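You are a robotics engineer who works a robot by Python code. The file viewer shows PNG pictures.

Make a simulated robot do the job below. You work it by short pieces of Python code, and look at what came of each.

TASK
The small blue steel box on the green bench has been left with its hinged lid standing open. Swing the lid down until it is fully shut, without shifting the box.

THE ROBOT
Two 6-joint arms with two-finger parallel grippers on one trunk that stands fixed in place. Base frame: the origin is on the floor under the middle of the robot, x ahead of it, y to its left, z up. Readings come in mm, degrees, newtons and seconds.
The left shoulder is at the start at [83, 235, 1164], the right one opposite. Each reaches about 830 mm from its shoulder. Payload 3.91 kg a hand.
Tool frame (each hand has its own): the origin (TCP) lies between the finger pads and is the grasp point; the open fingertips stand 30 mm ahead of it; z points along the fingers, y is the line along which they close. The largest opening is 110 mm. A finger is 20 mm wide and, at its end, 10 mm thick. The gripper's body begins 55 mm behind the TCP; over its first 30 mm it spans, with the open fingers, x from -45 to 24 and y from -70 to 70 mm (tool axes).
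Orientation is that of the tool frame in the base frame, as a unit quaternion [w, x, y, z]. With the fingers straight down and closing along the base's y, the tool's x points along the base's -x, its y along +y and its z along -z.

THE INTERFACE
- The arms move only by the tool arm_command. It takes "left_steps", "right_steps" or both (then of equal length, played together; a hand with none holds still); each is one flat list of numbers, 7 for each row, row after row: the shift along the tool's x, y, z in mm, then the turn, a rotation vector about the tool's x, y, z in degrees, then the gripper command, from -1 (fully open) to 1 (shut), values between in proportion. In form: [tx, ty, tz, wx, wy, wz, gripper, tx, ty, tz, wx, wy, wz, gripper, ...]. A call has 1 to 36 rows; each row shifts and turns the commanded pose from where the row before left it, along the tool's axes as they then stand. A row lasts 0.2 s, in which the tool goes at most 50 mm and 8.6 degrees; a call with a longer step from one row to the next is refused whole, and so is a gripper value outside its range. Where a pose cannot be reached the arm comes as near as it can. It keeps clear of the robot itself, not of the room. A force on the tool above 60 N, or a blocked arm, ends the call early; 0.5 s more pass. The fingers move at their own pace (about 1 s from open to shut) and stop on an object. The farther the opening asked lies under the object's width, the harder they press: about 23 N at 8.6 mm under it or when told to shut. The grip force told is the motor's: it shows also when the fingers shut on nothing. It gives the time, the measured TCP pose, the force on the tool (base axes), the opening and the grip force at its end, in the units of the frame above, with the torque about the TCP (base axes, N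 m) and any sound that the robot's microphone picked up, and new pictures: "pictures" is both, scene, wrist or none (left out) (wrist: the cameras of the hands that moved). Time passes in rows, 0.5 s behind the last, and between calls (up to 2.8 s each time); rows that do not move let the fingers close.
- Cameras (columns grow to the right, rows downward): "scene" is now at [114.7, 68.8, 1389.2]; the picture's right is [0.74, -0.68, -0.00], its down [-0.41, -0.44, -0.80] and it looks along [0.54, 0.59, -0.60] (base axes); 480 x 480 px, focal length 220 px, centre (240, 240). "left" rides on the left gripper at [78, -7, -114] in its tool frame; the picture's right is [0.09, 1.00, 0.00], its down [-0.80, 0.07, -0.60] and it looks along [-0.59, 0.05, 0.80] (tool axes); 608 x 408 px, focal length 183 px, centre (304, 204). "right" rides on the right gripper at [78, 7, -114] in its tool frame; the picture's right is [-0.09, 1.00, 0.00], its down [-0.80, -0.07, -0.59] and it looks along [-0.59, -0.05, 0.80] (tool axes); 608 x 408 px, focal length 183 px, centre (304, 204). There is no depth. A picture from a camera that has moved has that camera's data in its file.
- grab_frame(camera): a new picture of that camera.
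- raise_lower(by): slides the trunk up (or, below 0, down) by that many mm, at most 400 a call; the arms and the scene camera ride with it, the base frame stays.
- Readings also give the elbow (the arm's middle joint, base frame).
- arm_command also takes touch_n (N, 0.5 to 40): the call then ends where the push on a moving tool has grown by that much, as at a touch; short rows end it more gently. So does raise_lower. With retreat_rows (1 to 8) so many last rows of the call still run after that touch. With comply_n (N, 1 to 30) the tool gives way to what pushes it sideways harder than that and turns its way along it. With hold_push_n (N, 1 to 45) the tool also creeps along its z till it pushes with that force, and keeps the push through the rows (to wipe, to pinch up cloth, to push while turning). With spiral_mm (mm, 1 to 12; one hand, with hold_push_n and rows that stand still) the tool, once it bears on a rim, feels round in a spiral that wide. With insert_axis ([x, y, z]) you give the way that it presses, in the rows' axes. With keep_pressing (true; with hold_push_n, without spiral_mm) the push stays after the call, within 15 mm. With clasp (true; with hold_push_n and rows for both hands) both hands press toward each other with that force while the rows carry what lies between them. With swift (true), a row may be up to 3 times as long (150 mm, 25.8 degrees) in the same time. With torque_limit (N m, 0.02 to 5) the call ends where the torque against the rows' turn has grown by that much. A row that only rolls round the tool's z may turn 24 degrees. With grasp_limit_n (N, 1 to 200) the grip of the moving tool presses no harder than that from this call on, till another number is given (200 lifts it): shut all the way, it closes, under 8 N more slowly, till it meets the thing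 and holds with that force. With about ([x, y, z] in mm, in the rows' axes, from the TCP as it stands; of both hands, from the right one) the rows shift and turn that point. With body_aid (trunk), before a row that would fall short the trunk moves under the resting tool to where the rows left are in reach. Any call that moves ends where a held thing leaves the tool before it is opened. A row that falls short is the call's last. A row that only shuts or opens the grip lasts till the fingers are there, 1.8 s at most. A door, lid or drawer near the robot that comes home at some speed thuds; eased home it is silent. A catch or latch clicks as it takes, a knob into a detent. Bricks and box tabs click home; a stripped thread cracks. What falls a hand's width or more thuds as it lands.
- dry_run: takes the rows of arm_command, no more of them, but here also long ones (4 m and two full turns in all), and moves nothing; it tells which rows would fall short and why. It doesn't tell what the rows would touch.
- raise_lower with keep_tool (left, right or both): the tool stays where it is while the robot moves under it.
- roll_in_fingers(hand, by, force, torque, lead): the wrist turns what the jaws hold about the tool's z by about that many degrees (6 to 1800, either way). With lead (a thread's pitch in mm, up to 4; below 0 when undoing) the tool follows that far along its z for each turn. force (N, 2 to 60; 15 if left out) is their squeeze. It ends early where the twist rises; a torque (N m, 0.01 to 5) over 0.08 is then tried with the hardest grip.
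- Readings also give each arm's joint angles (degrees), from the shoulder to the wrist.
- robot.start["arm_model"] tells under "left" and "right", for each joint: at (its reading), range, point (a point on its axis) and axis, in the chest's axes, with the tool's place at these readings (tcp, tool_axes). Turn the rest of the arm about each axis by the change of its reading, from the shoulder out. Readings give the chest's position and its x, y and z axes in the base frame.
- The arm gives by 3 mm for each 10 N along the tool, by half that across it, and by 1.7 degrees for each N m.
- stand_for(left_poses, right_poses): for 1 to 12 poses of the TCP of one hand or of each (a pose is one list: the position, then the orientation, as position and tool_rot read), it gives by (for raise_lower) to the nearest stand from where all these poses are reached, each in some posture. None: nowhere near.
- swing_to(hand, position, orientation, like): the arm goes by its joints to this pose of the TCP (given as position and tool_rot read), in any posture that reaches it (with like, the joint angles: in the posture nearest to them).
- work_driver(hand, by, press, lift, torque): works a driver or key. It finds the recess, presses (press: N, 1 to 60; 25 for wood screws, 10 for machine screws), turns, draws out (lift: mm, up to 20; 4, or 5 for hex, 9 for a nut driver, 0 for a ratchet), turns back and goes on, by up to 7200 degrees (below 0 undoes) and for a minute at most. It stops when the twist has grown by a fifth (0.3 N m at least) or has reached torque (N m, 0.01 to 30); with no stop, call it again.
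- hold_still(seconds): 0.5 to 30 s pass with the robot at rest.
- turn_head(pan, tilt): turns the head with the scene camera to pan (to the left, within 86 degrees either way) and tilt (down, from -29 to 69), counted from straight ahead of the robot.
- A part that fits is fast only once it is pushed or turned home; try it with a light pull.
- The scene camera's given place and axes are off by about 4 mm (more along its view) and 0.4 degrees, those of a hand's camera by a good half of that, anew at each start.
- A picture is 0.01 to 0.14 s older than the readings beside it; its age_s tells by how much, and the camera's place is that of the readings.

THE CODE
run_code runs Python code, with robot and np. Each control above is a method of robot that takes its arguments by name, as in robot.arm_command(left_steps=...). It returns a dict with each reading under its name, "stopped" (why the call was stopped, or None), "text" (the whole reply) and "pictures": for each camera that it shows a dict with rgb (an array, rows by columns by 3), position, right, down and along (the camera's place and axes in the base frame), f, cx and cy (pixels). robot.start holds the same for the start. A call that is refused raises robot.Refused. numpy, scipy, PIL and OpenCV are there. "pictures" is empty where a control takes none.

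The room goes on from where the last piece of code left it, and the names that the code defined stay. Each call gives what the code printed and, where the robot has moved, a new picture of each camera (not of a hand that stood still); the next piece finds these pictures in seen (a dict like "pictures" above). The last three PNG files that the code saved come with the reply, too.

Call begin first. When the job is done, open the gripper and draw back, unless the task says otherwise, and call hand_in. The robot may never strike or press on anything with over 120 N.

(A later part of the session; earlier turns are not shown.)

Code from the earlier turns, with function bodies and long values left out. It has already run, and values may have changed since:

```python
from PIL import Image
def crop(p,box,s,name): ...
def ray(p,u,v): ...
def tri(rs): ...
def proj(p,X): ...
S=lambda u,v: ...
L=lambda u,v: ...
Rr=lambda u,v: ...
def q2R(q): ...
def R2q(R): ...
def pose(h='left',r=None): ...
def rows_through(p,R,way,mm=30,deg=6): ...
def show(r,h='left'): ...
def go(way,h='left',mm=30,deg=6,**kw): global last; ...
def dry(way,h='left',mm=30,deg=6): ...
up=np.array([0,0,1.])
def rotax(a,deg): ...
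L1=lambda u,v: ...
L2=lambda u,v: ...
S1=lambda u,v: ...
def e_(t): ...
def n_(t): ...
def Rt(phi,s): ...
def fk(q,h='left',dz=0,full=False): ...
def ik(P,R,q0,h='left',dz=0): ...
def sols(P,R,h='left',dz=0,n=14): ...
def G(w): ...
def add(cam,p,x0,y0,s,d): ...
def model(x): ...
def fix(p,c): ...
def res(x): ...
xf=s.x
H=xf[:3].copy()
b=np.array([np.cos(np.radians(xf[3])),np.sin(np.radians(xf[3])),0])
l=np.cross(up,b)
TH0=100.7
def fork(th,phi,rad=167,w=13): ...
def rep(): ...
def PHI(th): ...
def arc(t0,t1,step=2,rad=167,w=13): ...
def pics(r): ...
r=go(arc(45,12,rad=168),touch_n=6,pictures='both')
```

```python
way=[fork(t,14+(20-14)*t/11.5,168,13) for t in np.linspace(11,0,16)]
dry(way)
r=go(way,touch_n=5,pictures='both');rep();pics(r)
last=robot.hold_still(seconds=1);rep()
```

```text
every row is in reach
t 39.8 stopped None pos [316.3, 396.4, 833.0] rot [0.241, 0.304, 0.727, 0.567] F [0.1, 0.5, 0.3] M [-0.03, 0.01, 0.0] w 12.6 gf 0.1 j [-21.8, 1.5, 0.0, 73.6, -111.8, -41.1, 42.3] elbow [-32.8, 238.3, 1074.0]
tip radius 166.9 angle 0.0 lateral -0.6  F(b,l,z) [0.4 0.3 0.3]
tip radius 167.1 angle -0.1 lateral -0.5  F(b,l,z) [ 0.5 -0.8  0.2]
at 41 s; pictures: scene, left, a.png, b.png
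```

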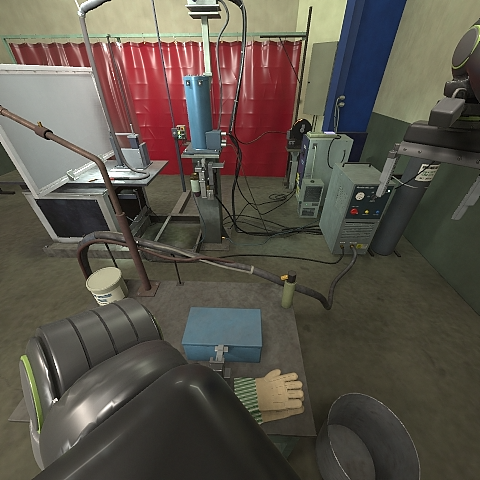

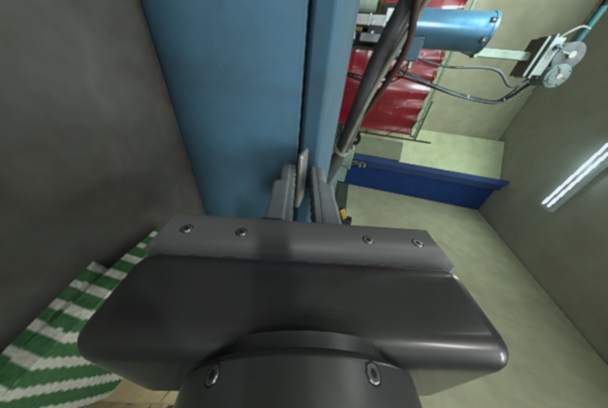

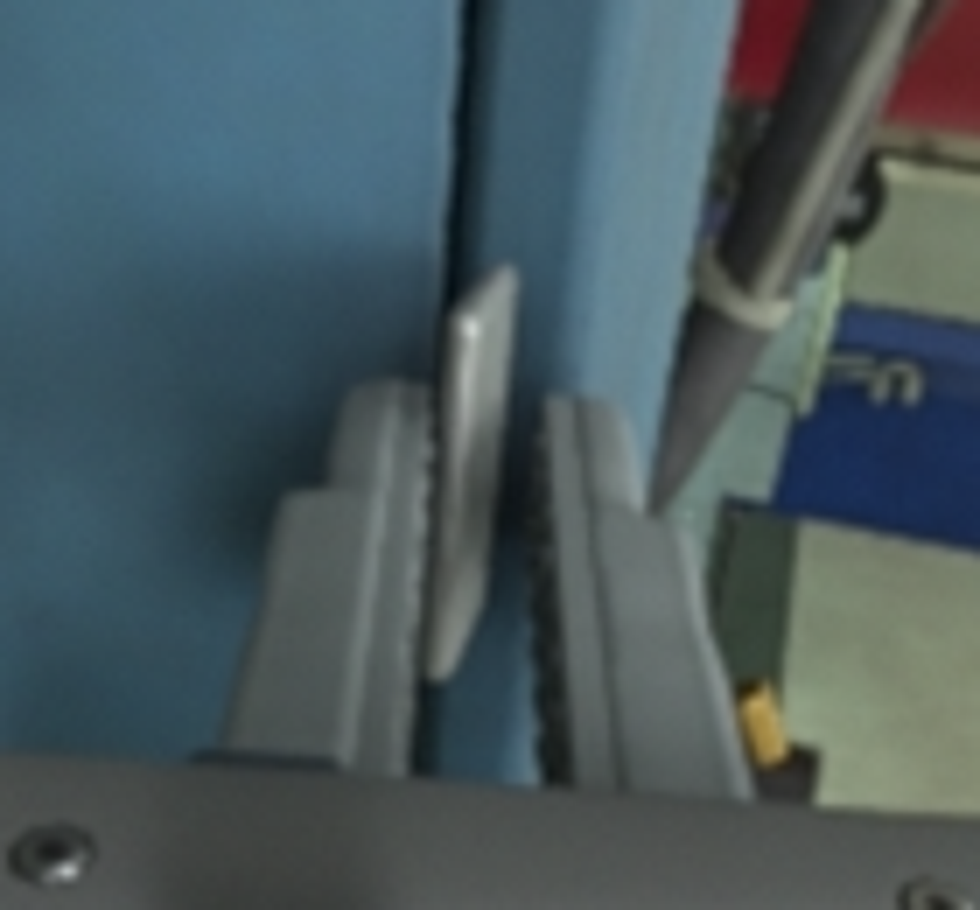

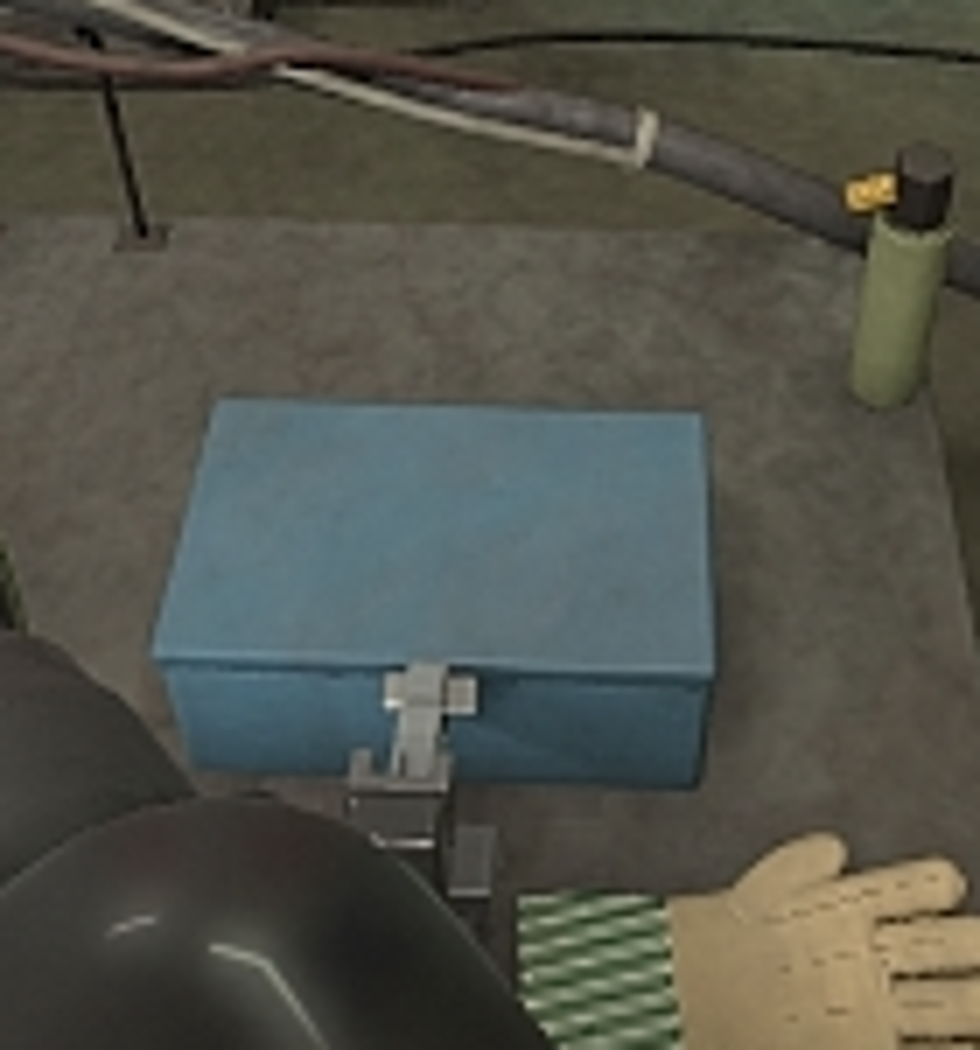

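```python
Pc=dict(seen)
p,R=pose()
r=go([(p-up*9,R,G(13))],mm=0.7,touch_n=4,pictures='both');rep();pics(r);print(r['text'][:300])
last=robot.hold_still(seconds=1);rep();print(last['left_position'],last['left_grip_width'])
```

```text
t 43.4 stopped stopped in row 10 (left hand): the force on the tool changed by as much as was asked; the commanded pose now lies on the row's line, as far along as the tool got pos [315.8, 395.1, 830.1] rot [0.239, 0.303, 0.726, 0.569] F [-0.4, 0.5, -0.2] M [0.11, -0.03, 0.01] w 12.9 gf 0.2 j [-21.2, 1.4, 0.0, 71.9, -113.1, -41.9, 43.9] elbow [-29.4, 240.7, 1070.5]
tip radius 168.1 angle -0.9 lateral -1.1  F(b,l,z) [ 0.1  0.6 -0.2]
t: 43.4
left_position: [315.8, 395.1, 830.1]
left_tool_rot: [0.239, 0.303, 0.726, 0.569]
left_wrist_force: [-0.4, 0.5, -0.2]
left_moment: [0.11, -0.03, 0.01]
left_grip_width: 12.9
left_finger_force: 0.2
left_joint angles: [-21.2, 1.4, 0.0, 71.9, -113.1, -41.9, 43.9]
left_elbow: [-29.4, 240.7, 1070.5
tip radius 168.2 angle -0.9 lateral -1.0  F(b,l,z) [-0.6  0.4  0.4]
[315.7, 395.1, 830.1] 12.8
at 44 s; pictures: scene, left, a.png, b.png
```

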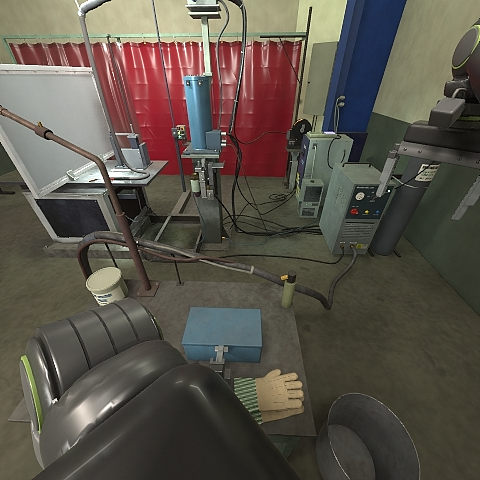

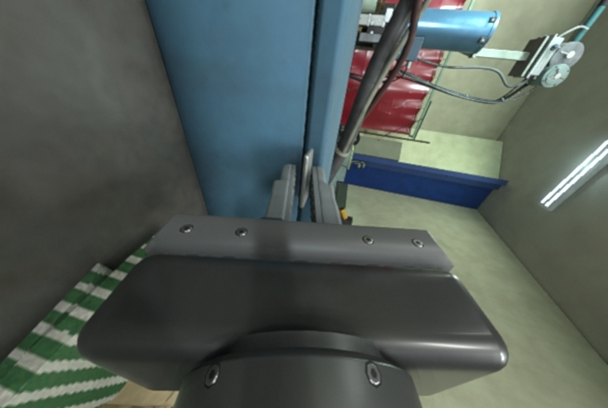

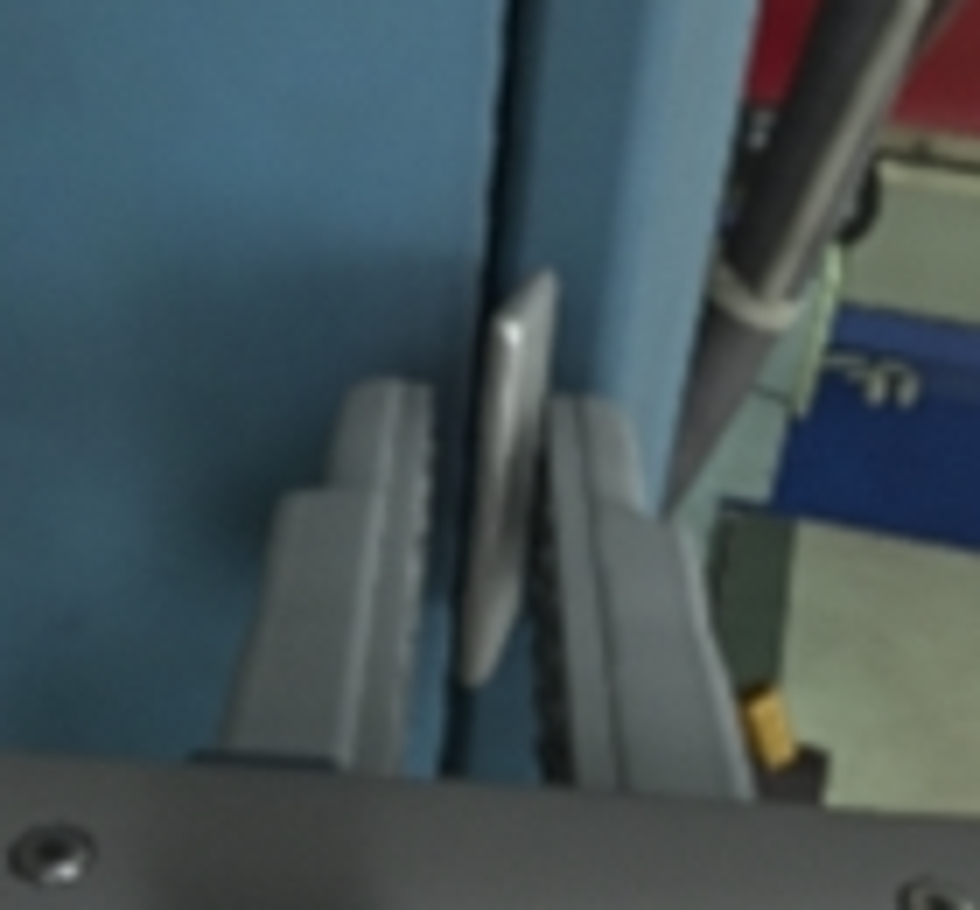

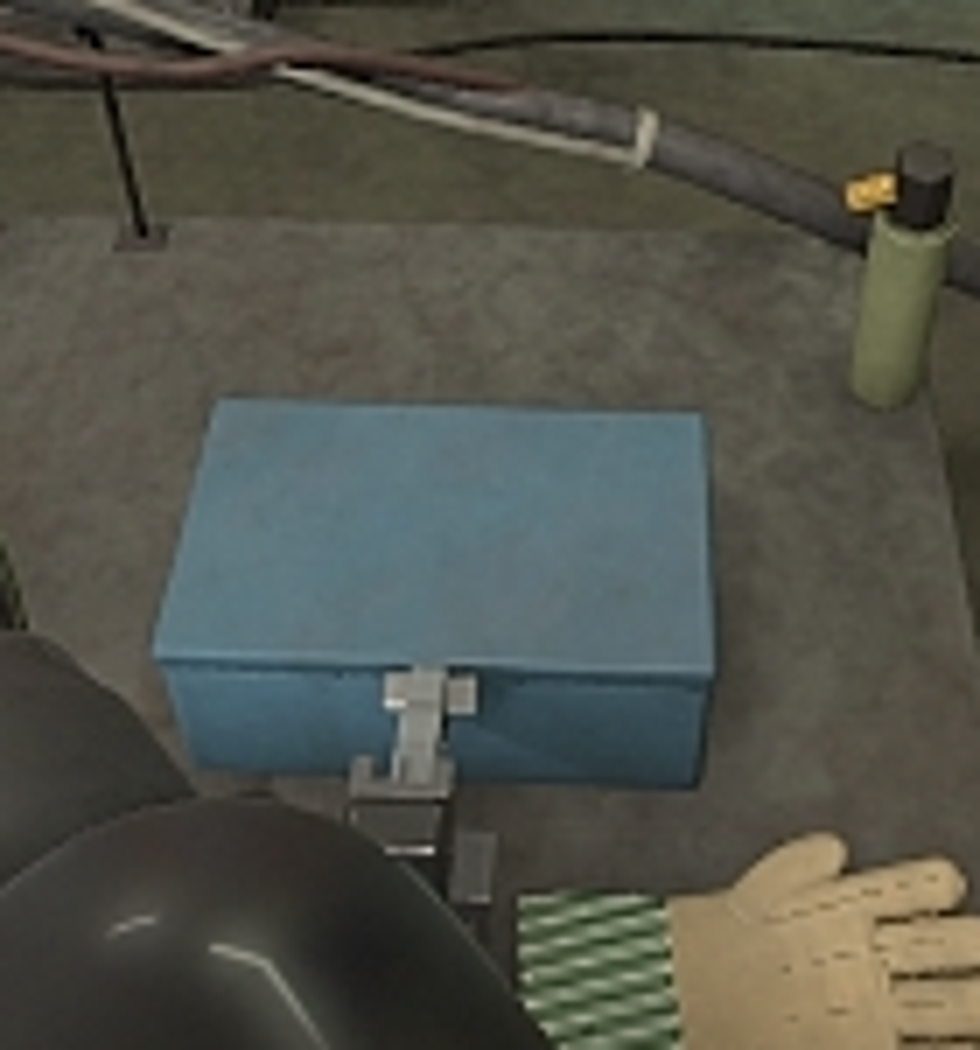

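```python
p,R=pose()
w1=[(p-b*2+up*1,R,G(30))]*4+[(p-b*30+up*4,R,G(30))]
dry(w1,mm=6);go(w1,mm=6,touch_n=4);rep()
p,R=pose()
w2=[(p+up*60,Rt(30,1),G(30)),(H-b*190+up*140,Rt(55,1),-1)]
dry(w2,mm=15,deg=4)
crop(robot.grab_frame(camera='left')['pictures']['left'],(104,0,404,240),4,'a.png')
```

```text
every row is in reach
t 46.7 stopped None pos [294.9, 375.1, 833.5] rot [0.24, 0.305, 0.726, 0.568] F [0.6, -0.4, -1.3] M [0.03, 0.02, 0.0] w 29.6 gf 0.0 j [-24.6, -1.5, 0.0, 74.5, -116.8, -42.1, 44.8] elbow [-49.9, 219.8, 1080.0]
tip radius 197.1 angle 0.2 lateral -0.7  F(b,l,z) [ 0.1 -0.7 -1.3]
every row is in reach
at 47 s; pictures: scene, left, a.png
```

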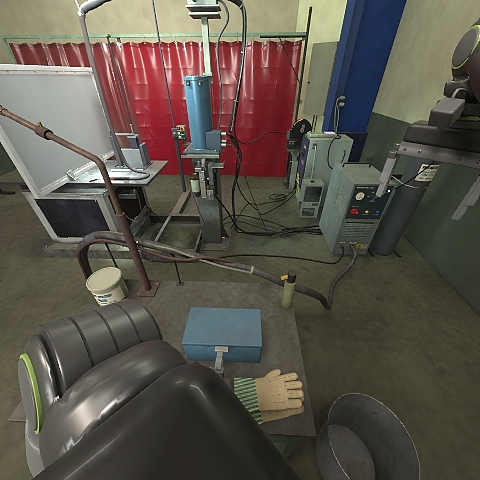

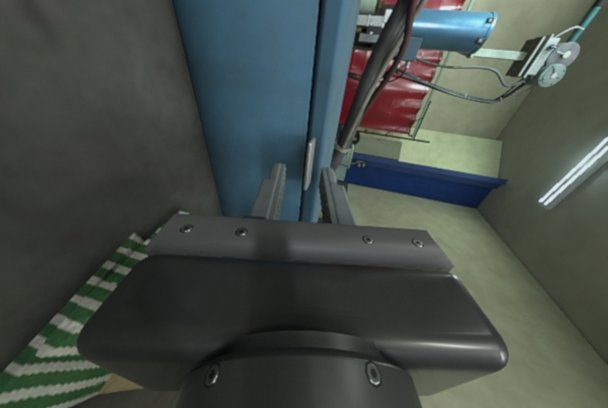

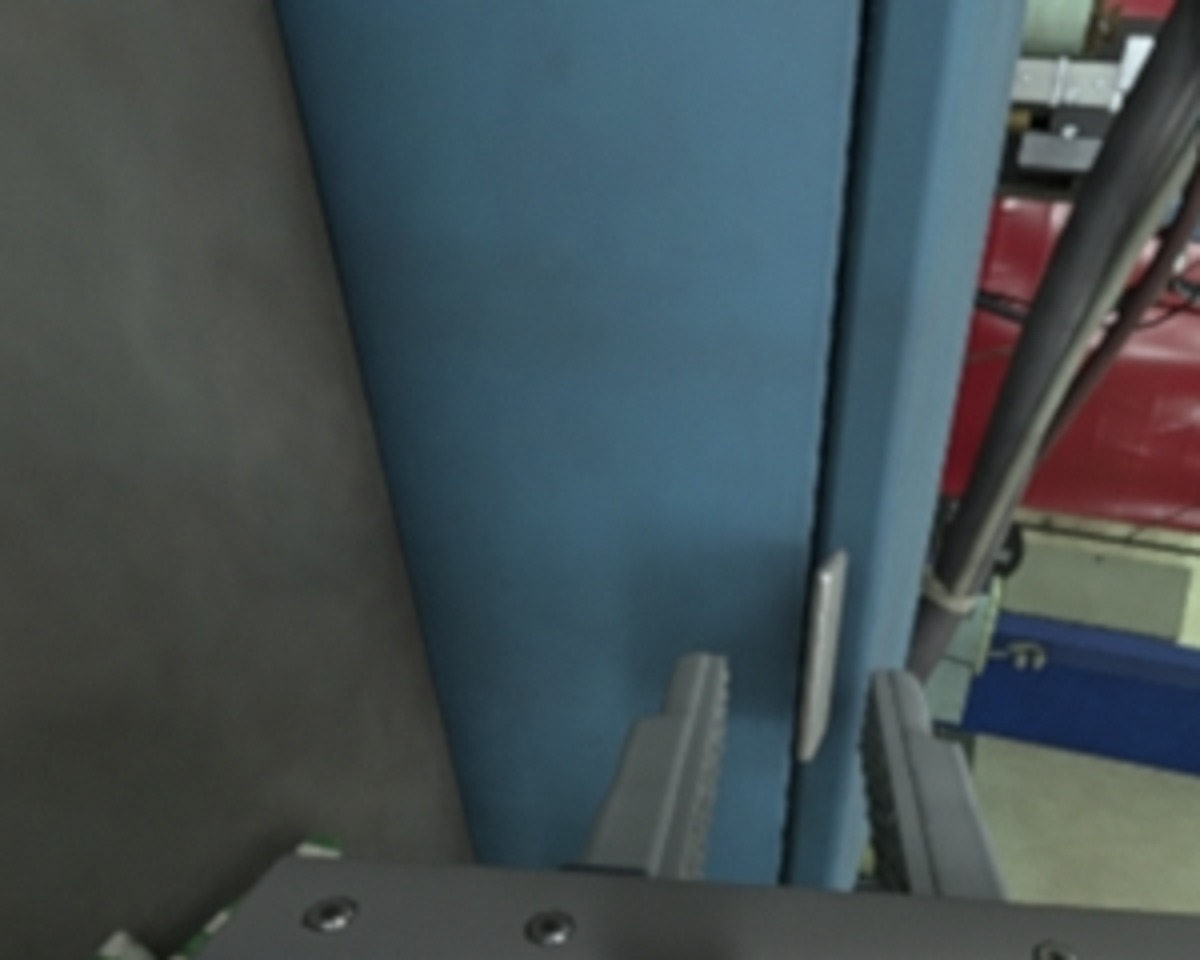

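```python
go(w2,mm=15,deg=4)
w3=[(H-b*130+l*190+up*150,Rt(60,1),-1)]
dry(w3,mm=20)
r=go(w3,mm=20,pictures='both')
crop(r['pictures']['left'],(154,40,454,250),4,'a.png');crop(r['pictures']['scene'],(160,250,300,400),7,'b.png')
```

```text
t 49.8 stopped None pos [318.7, 399.4, 958.6] rot [0.114, 0.365, 0.881, 0.277] F [0.1, -1.2, 0.3] M [-0.01, 0.01, 0.02] w 109.5 gf 0.0 j [-24.0, 17.8, 0.0, 122.9, -9.0, -75.1, -39.4] elbow [-52.5, 333.4, 1095.1]
every row is in reach
t 52.5 stopped None pos [230.1, 580.7, 969.3] rot [0.101, 0.372, 0.891, 0.241] F [-1.0, 0.2, 1.0] M [-0.05, 0.02, 0.02] w 109.5 gf 0.0 j [-44.4, 63.1, 0.0, 110.9, 18.3, -44.5, -12.7] elbow [-78.3, 533.9, 1302.2]
at 52 s; pictures: scene, left, a.png, b.png
```

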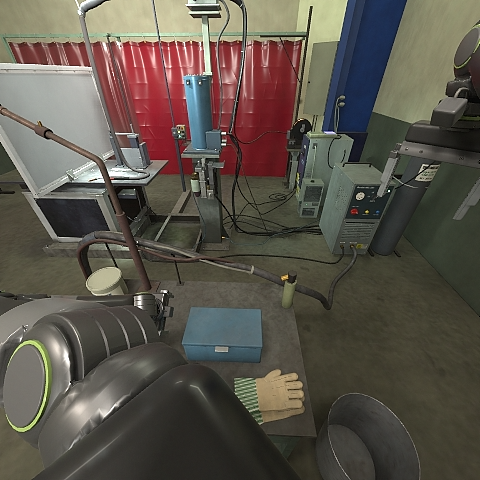

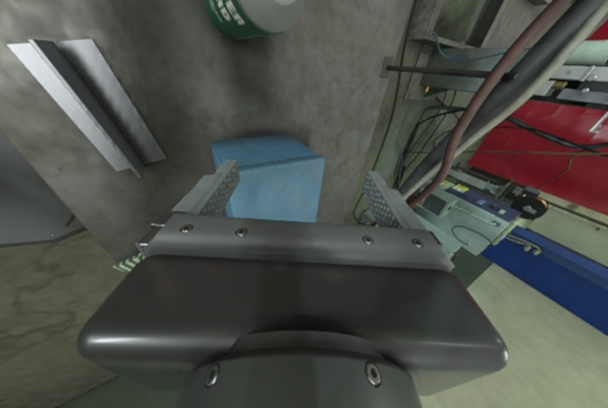

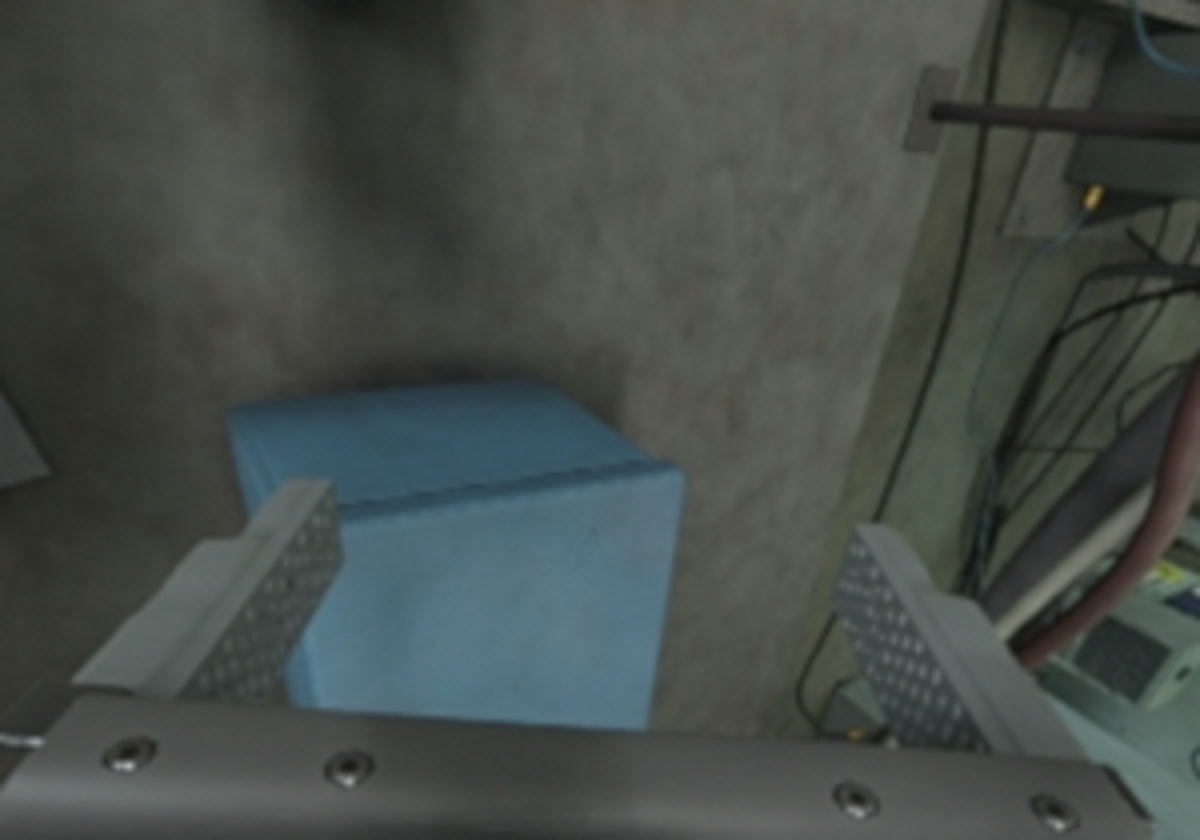

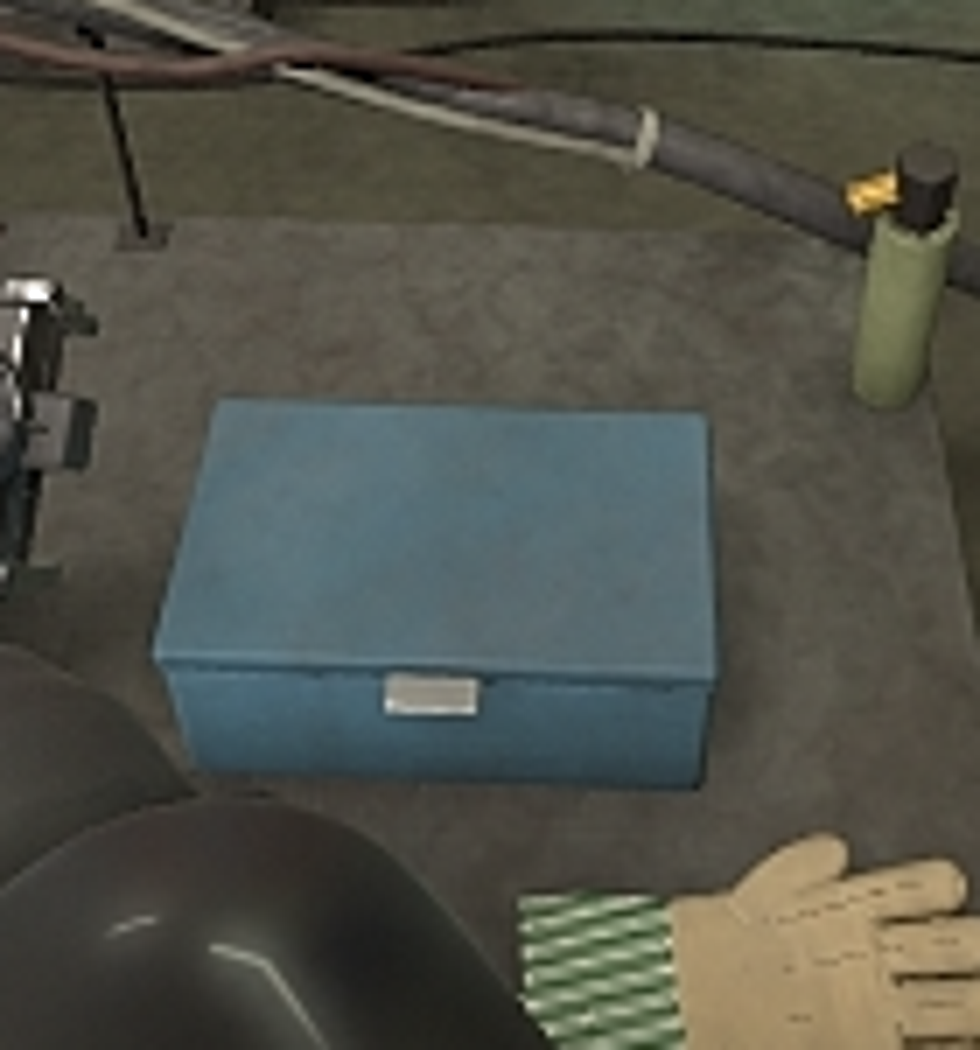

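```python
p,R=pose()
w4=[(p+up*90,R,-1)]
dry(w4,mm=20)
r=go(w4,mm=20,pictures='both')
c=fix(r['pictures']['scene'],xf[16:22]);m=model(xf)
from PIL import ImageDraw
crop(c,(160,280,300,400),7,'a.png');im=Image.open('a.png');d=ImageDraw.Draw(im)
for k in('FL','FR','botFR'):
    u,v=(proj(c,m[k])-[160,280])*7;d.ellipse([u-4,v-4,u+4,v+4],outline='red')
im.save('a.png')
```

```text
left hand would fall short: row 5 (row 5: joint 1 at its end (1 is at the shoulder); short by 11.0 mm and 0.0 degrees; the last pose is in reach with the trunk moved by -650.0 mm; with body_aid the robot looks for a place from which the rows are in reach)
t 54.5 stopped None pos [232.6, 579.5, 1048.9] rot [0.101, 0.372, 0.891, 0.241] F [-0.9, 0.1, 0.3] M [-0.03, -0.04, 0.01] w 109.5 gf 0.1 j [-66.5, 100.1, 0.0, 120.9, 2.5, -38.7, 39.5] elbow [47.3, 575.5, 1476.5]
at 54 s; pictures: scene, left, a.png
```

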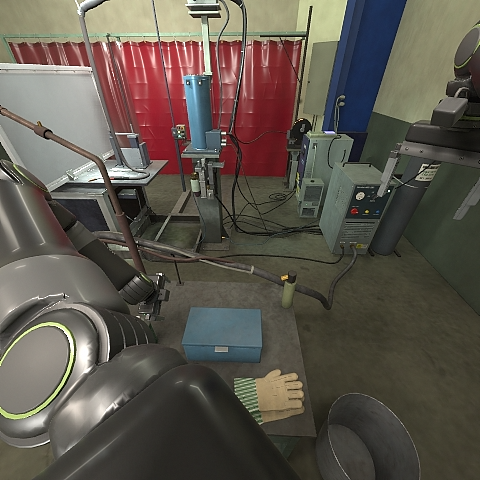

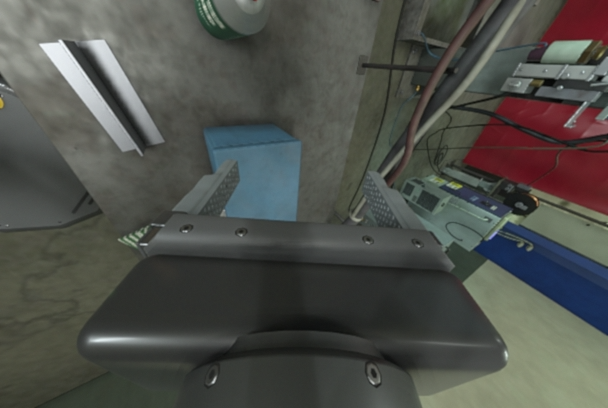

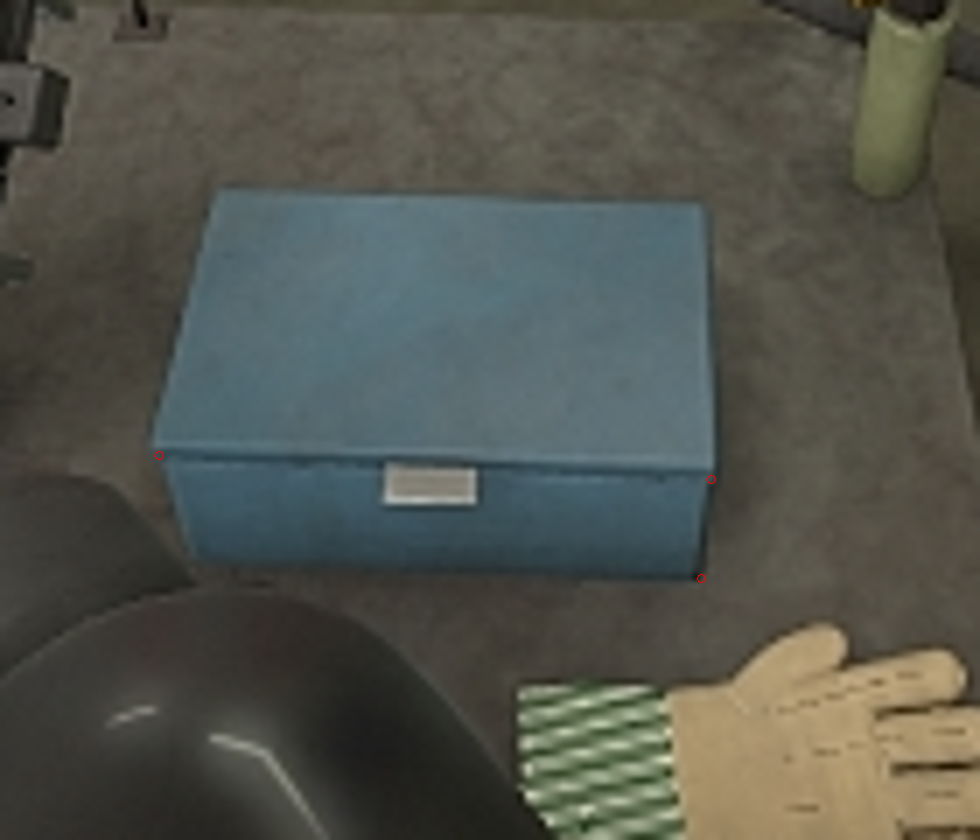

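Request:
hand_in()

```text
Handed in.
```

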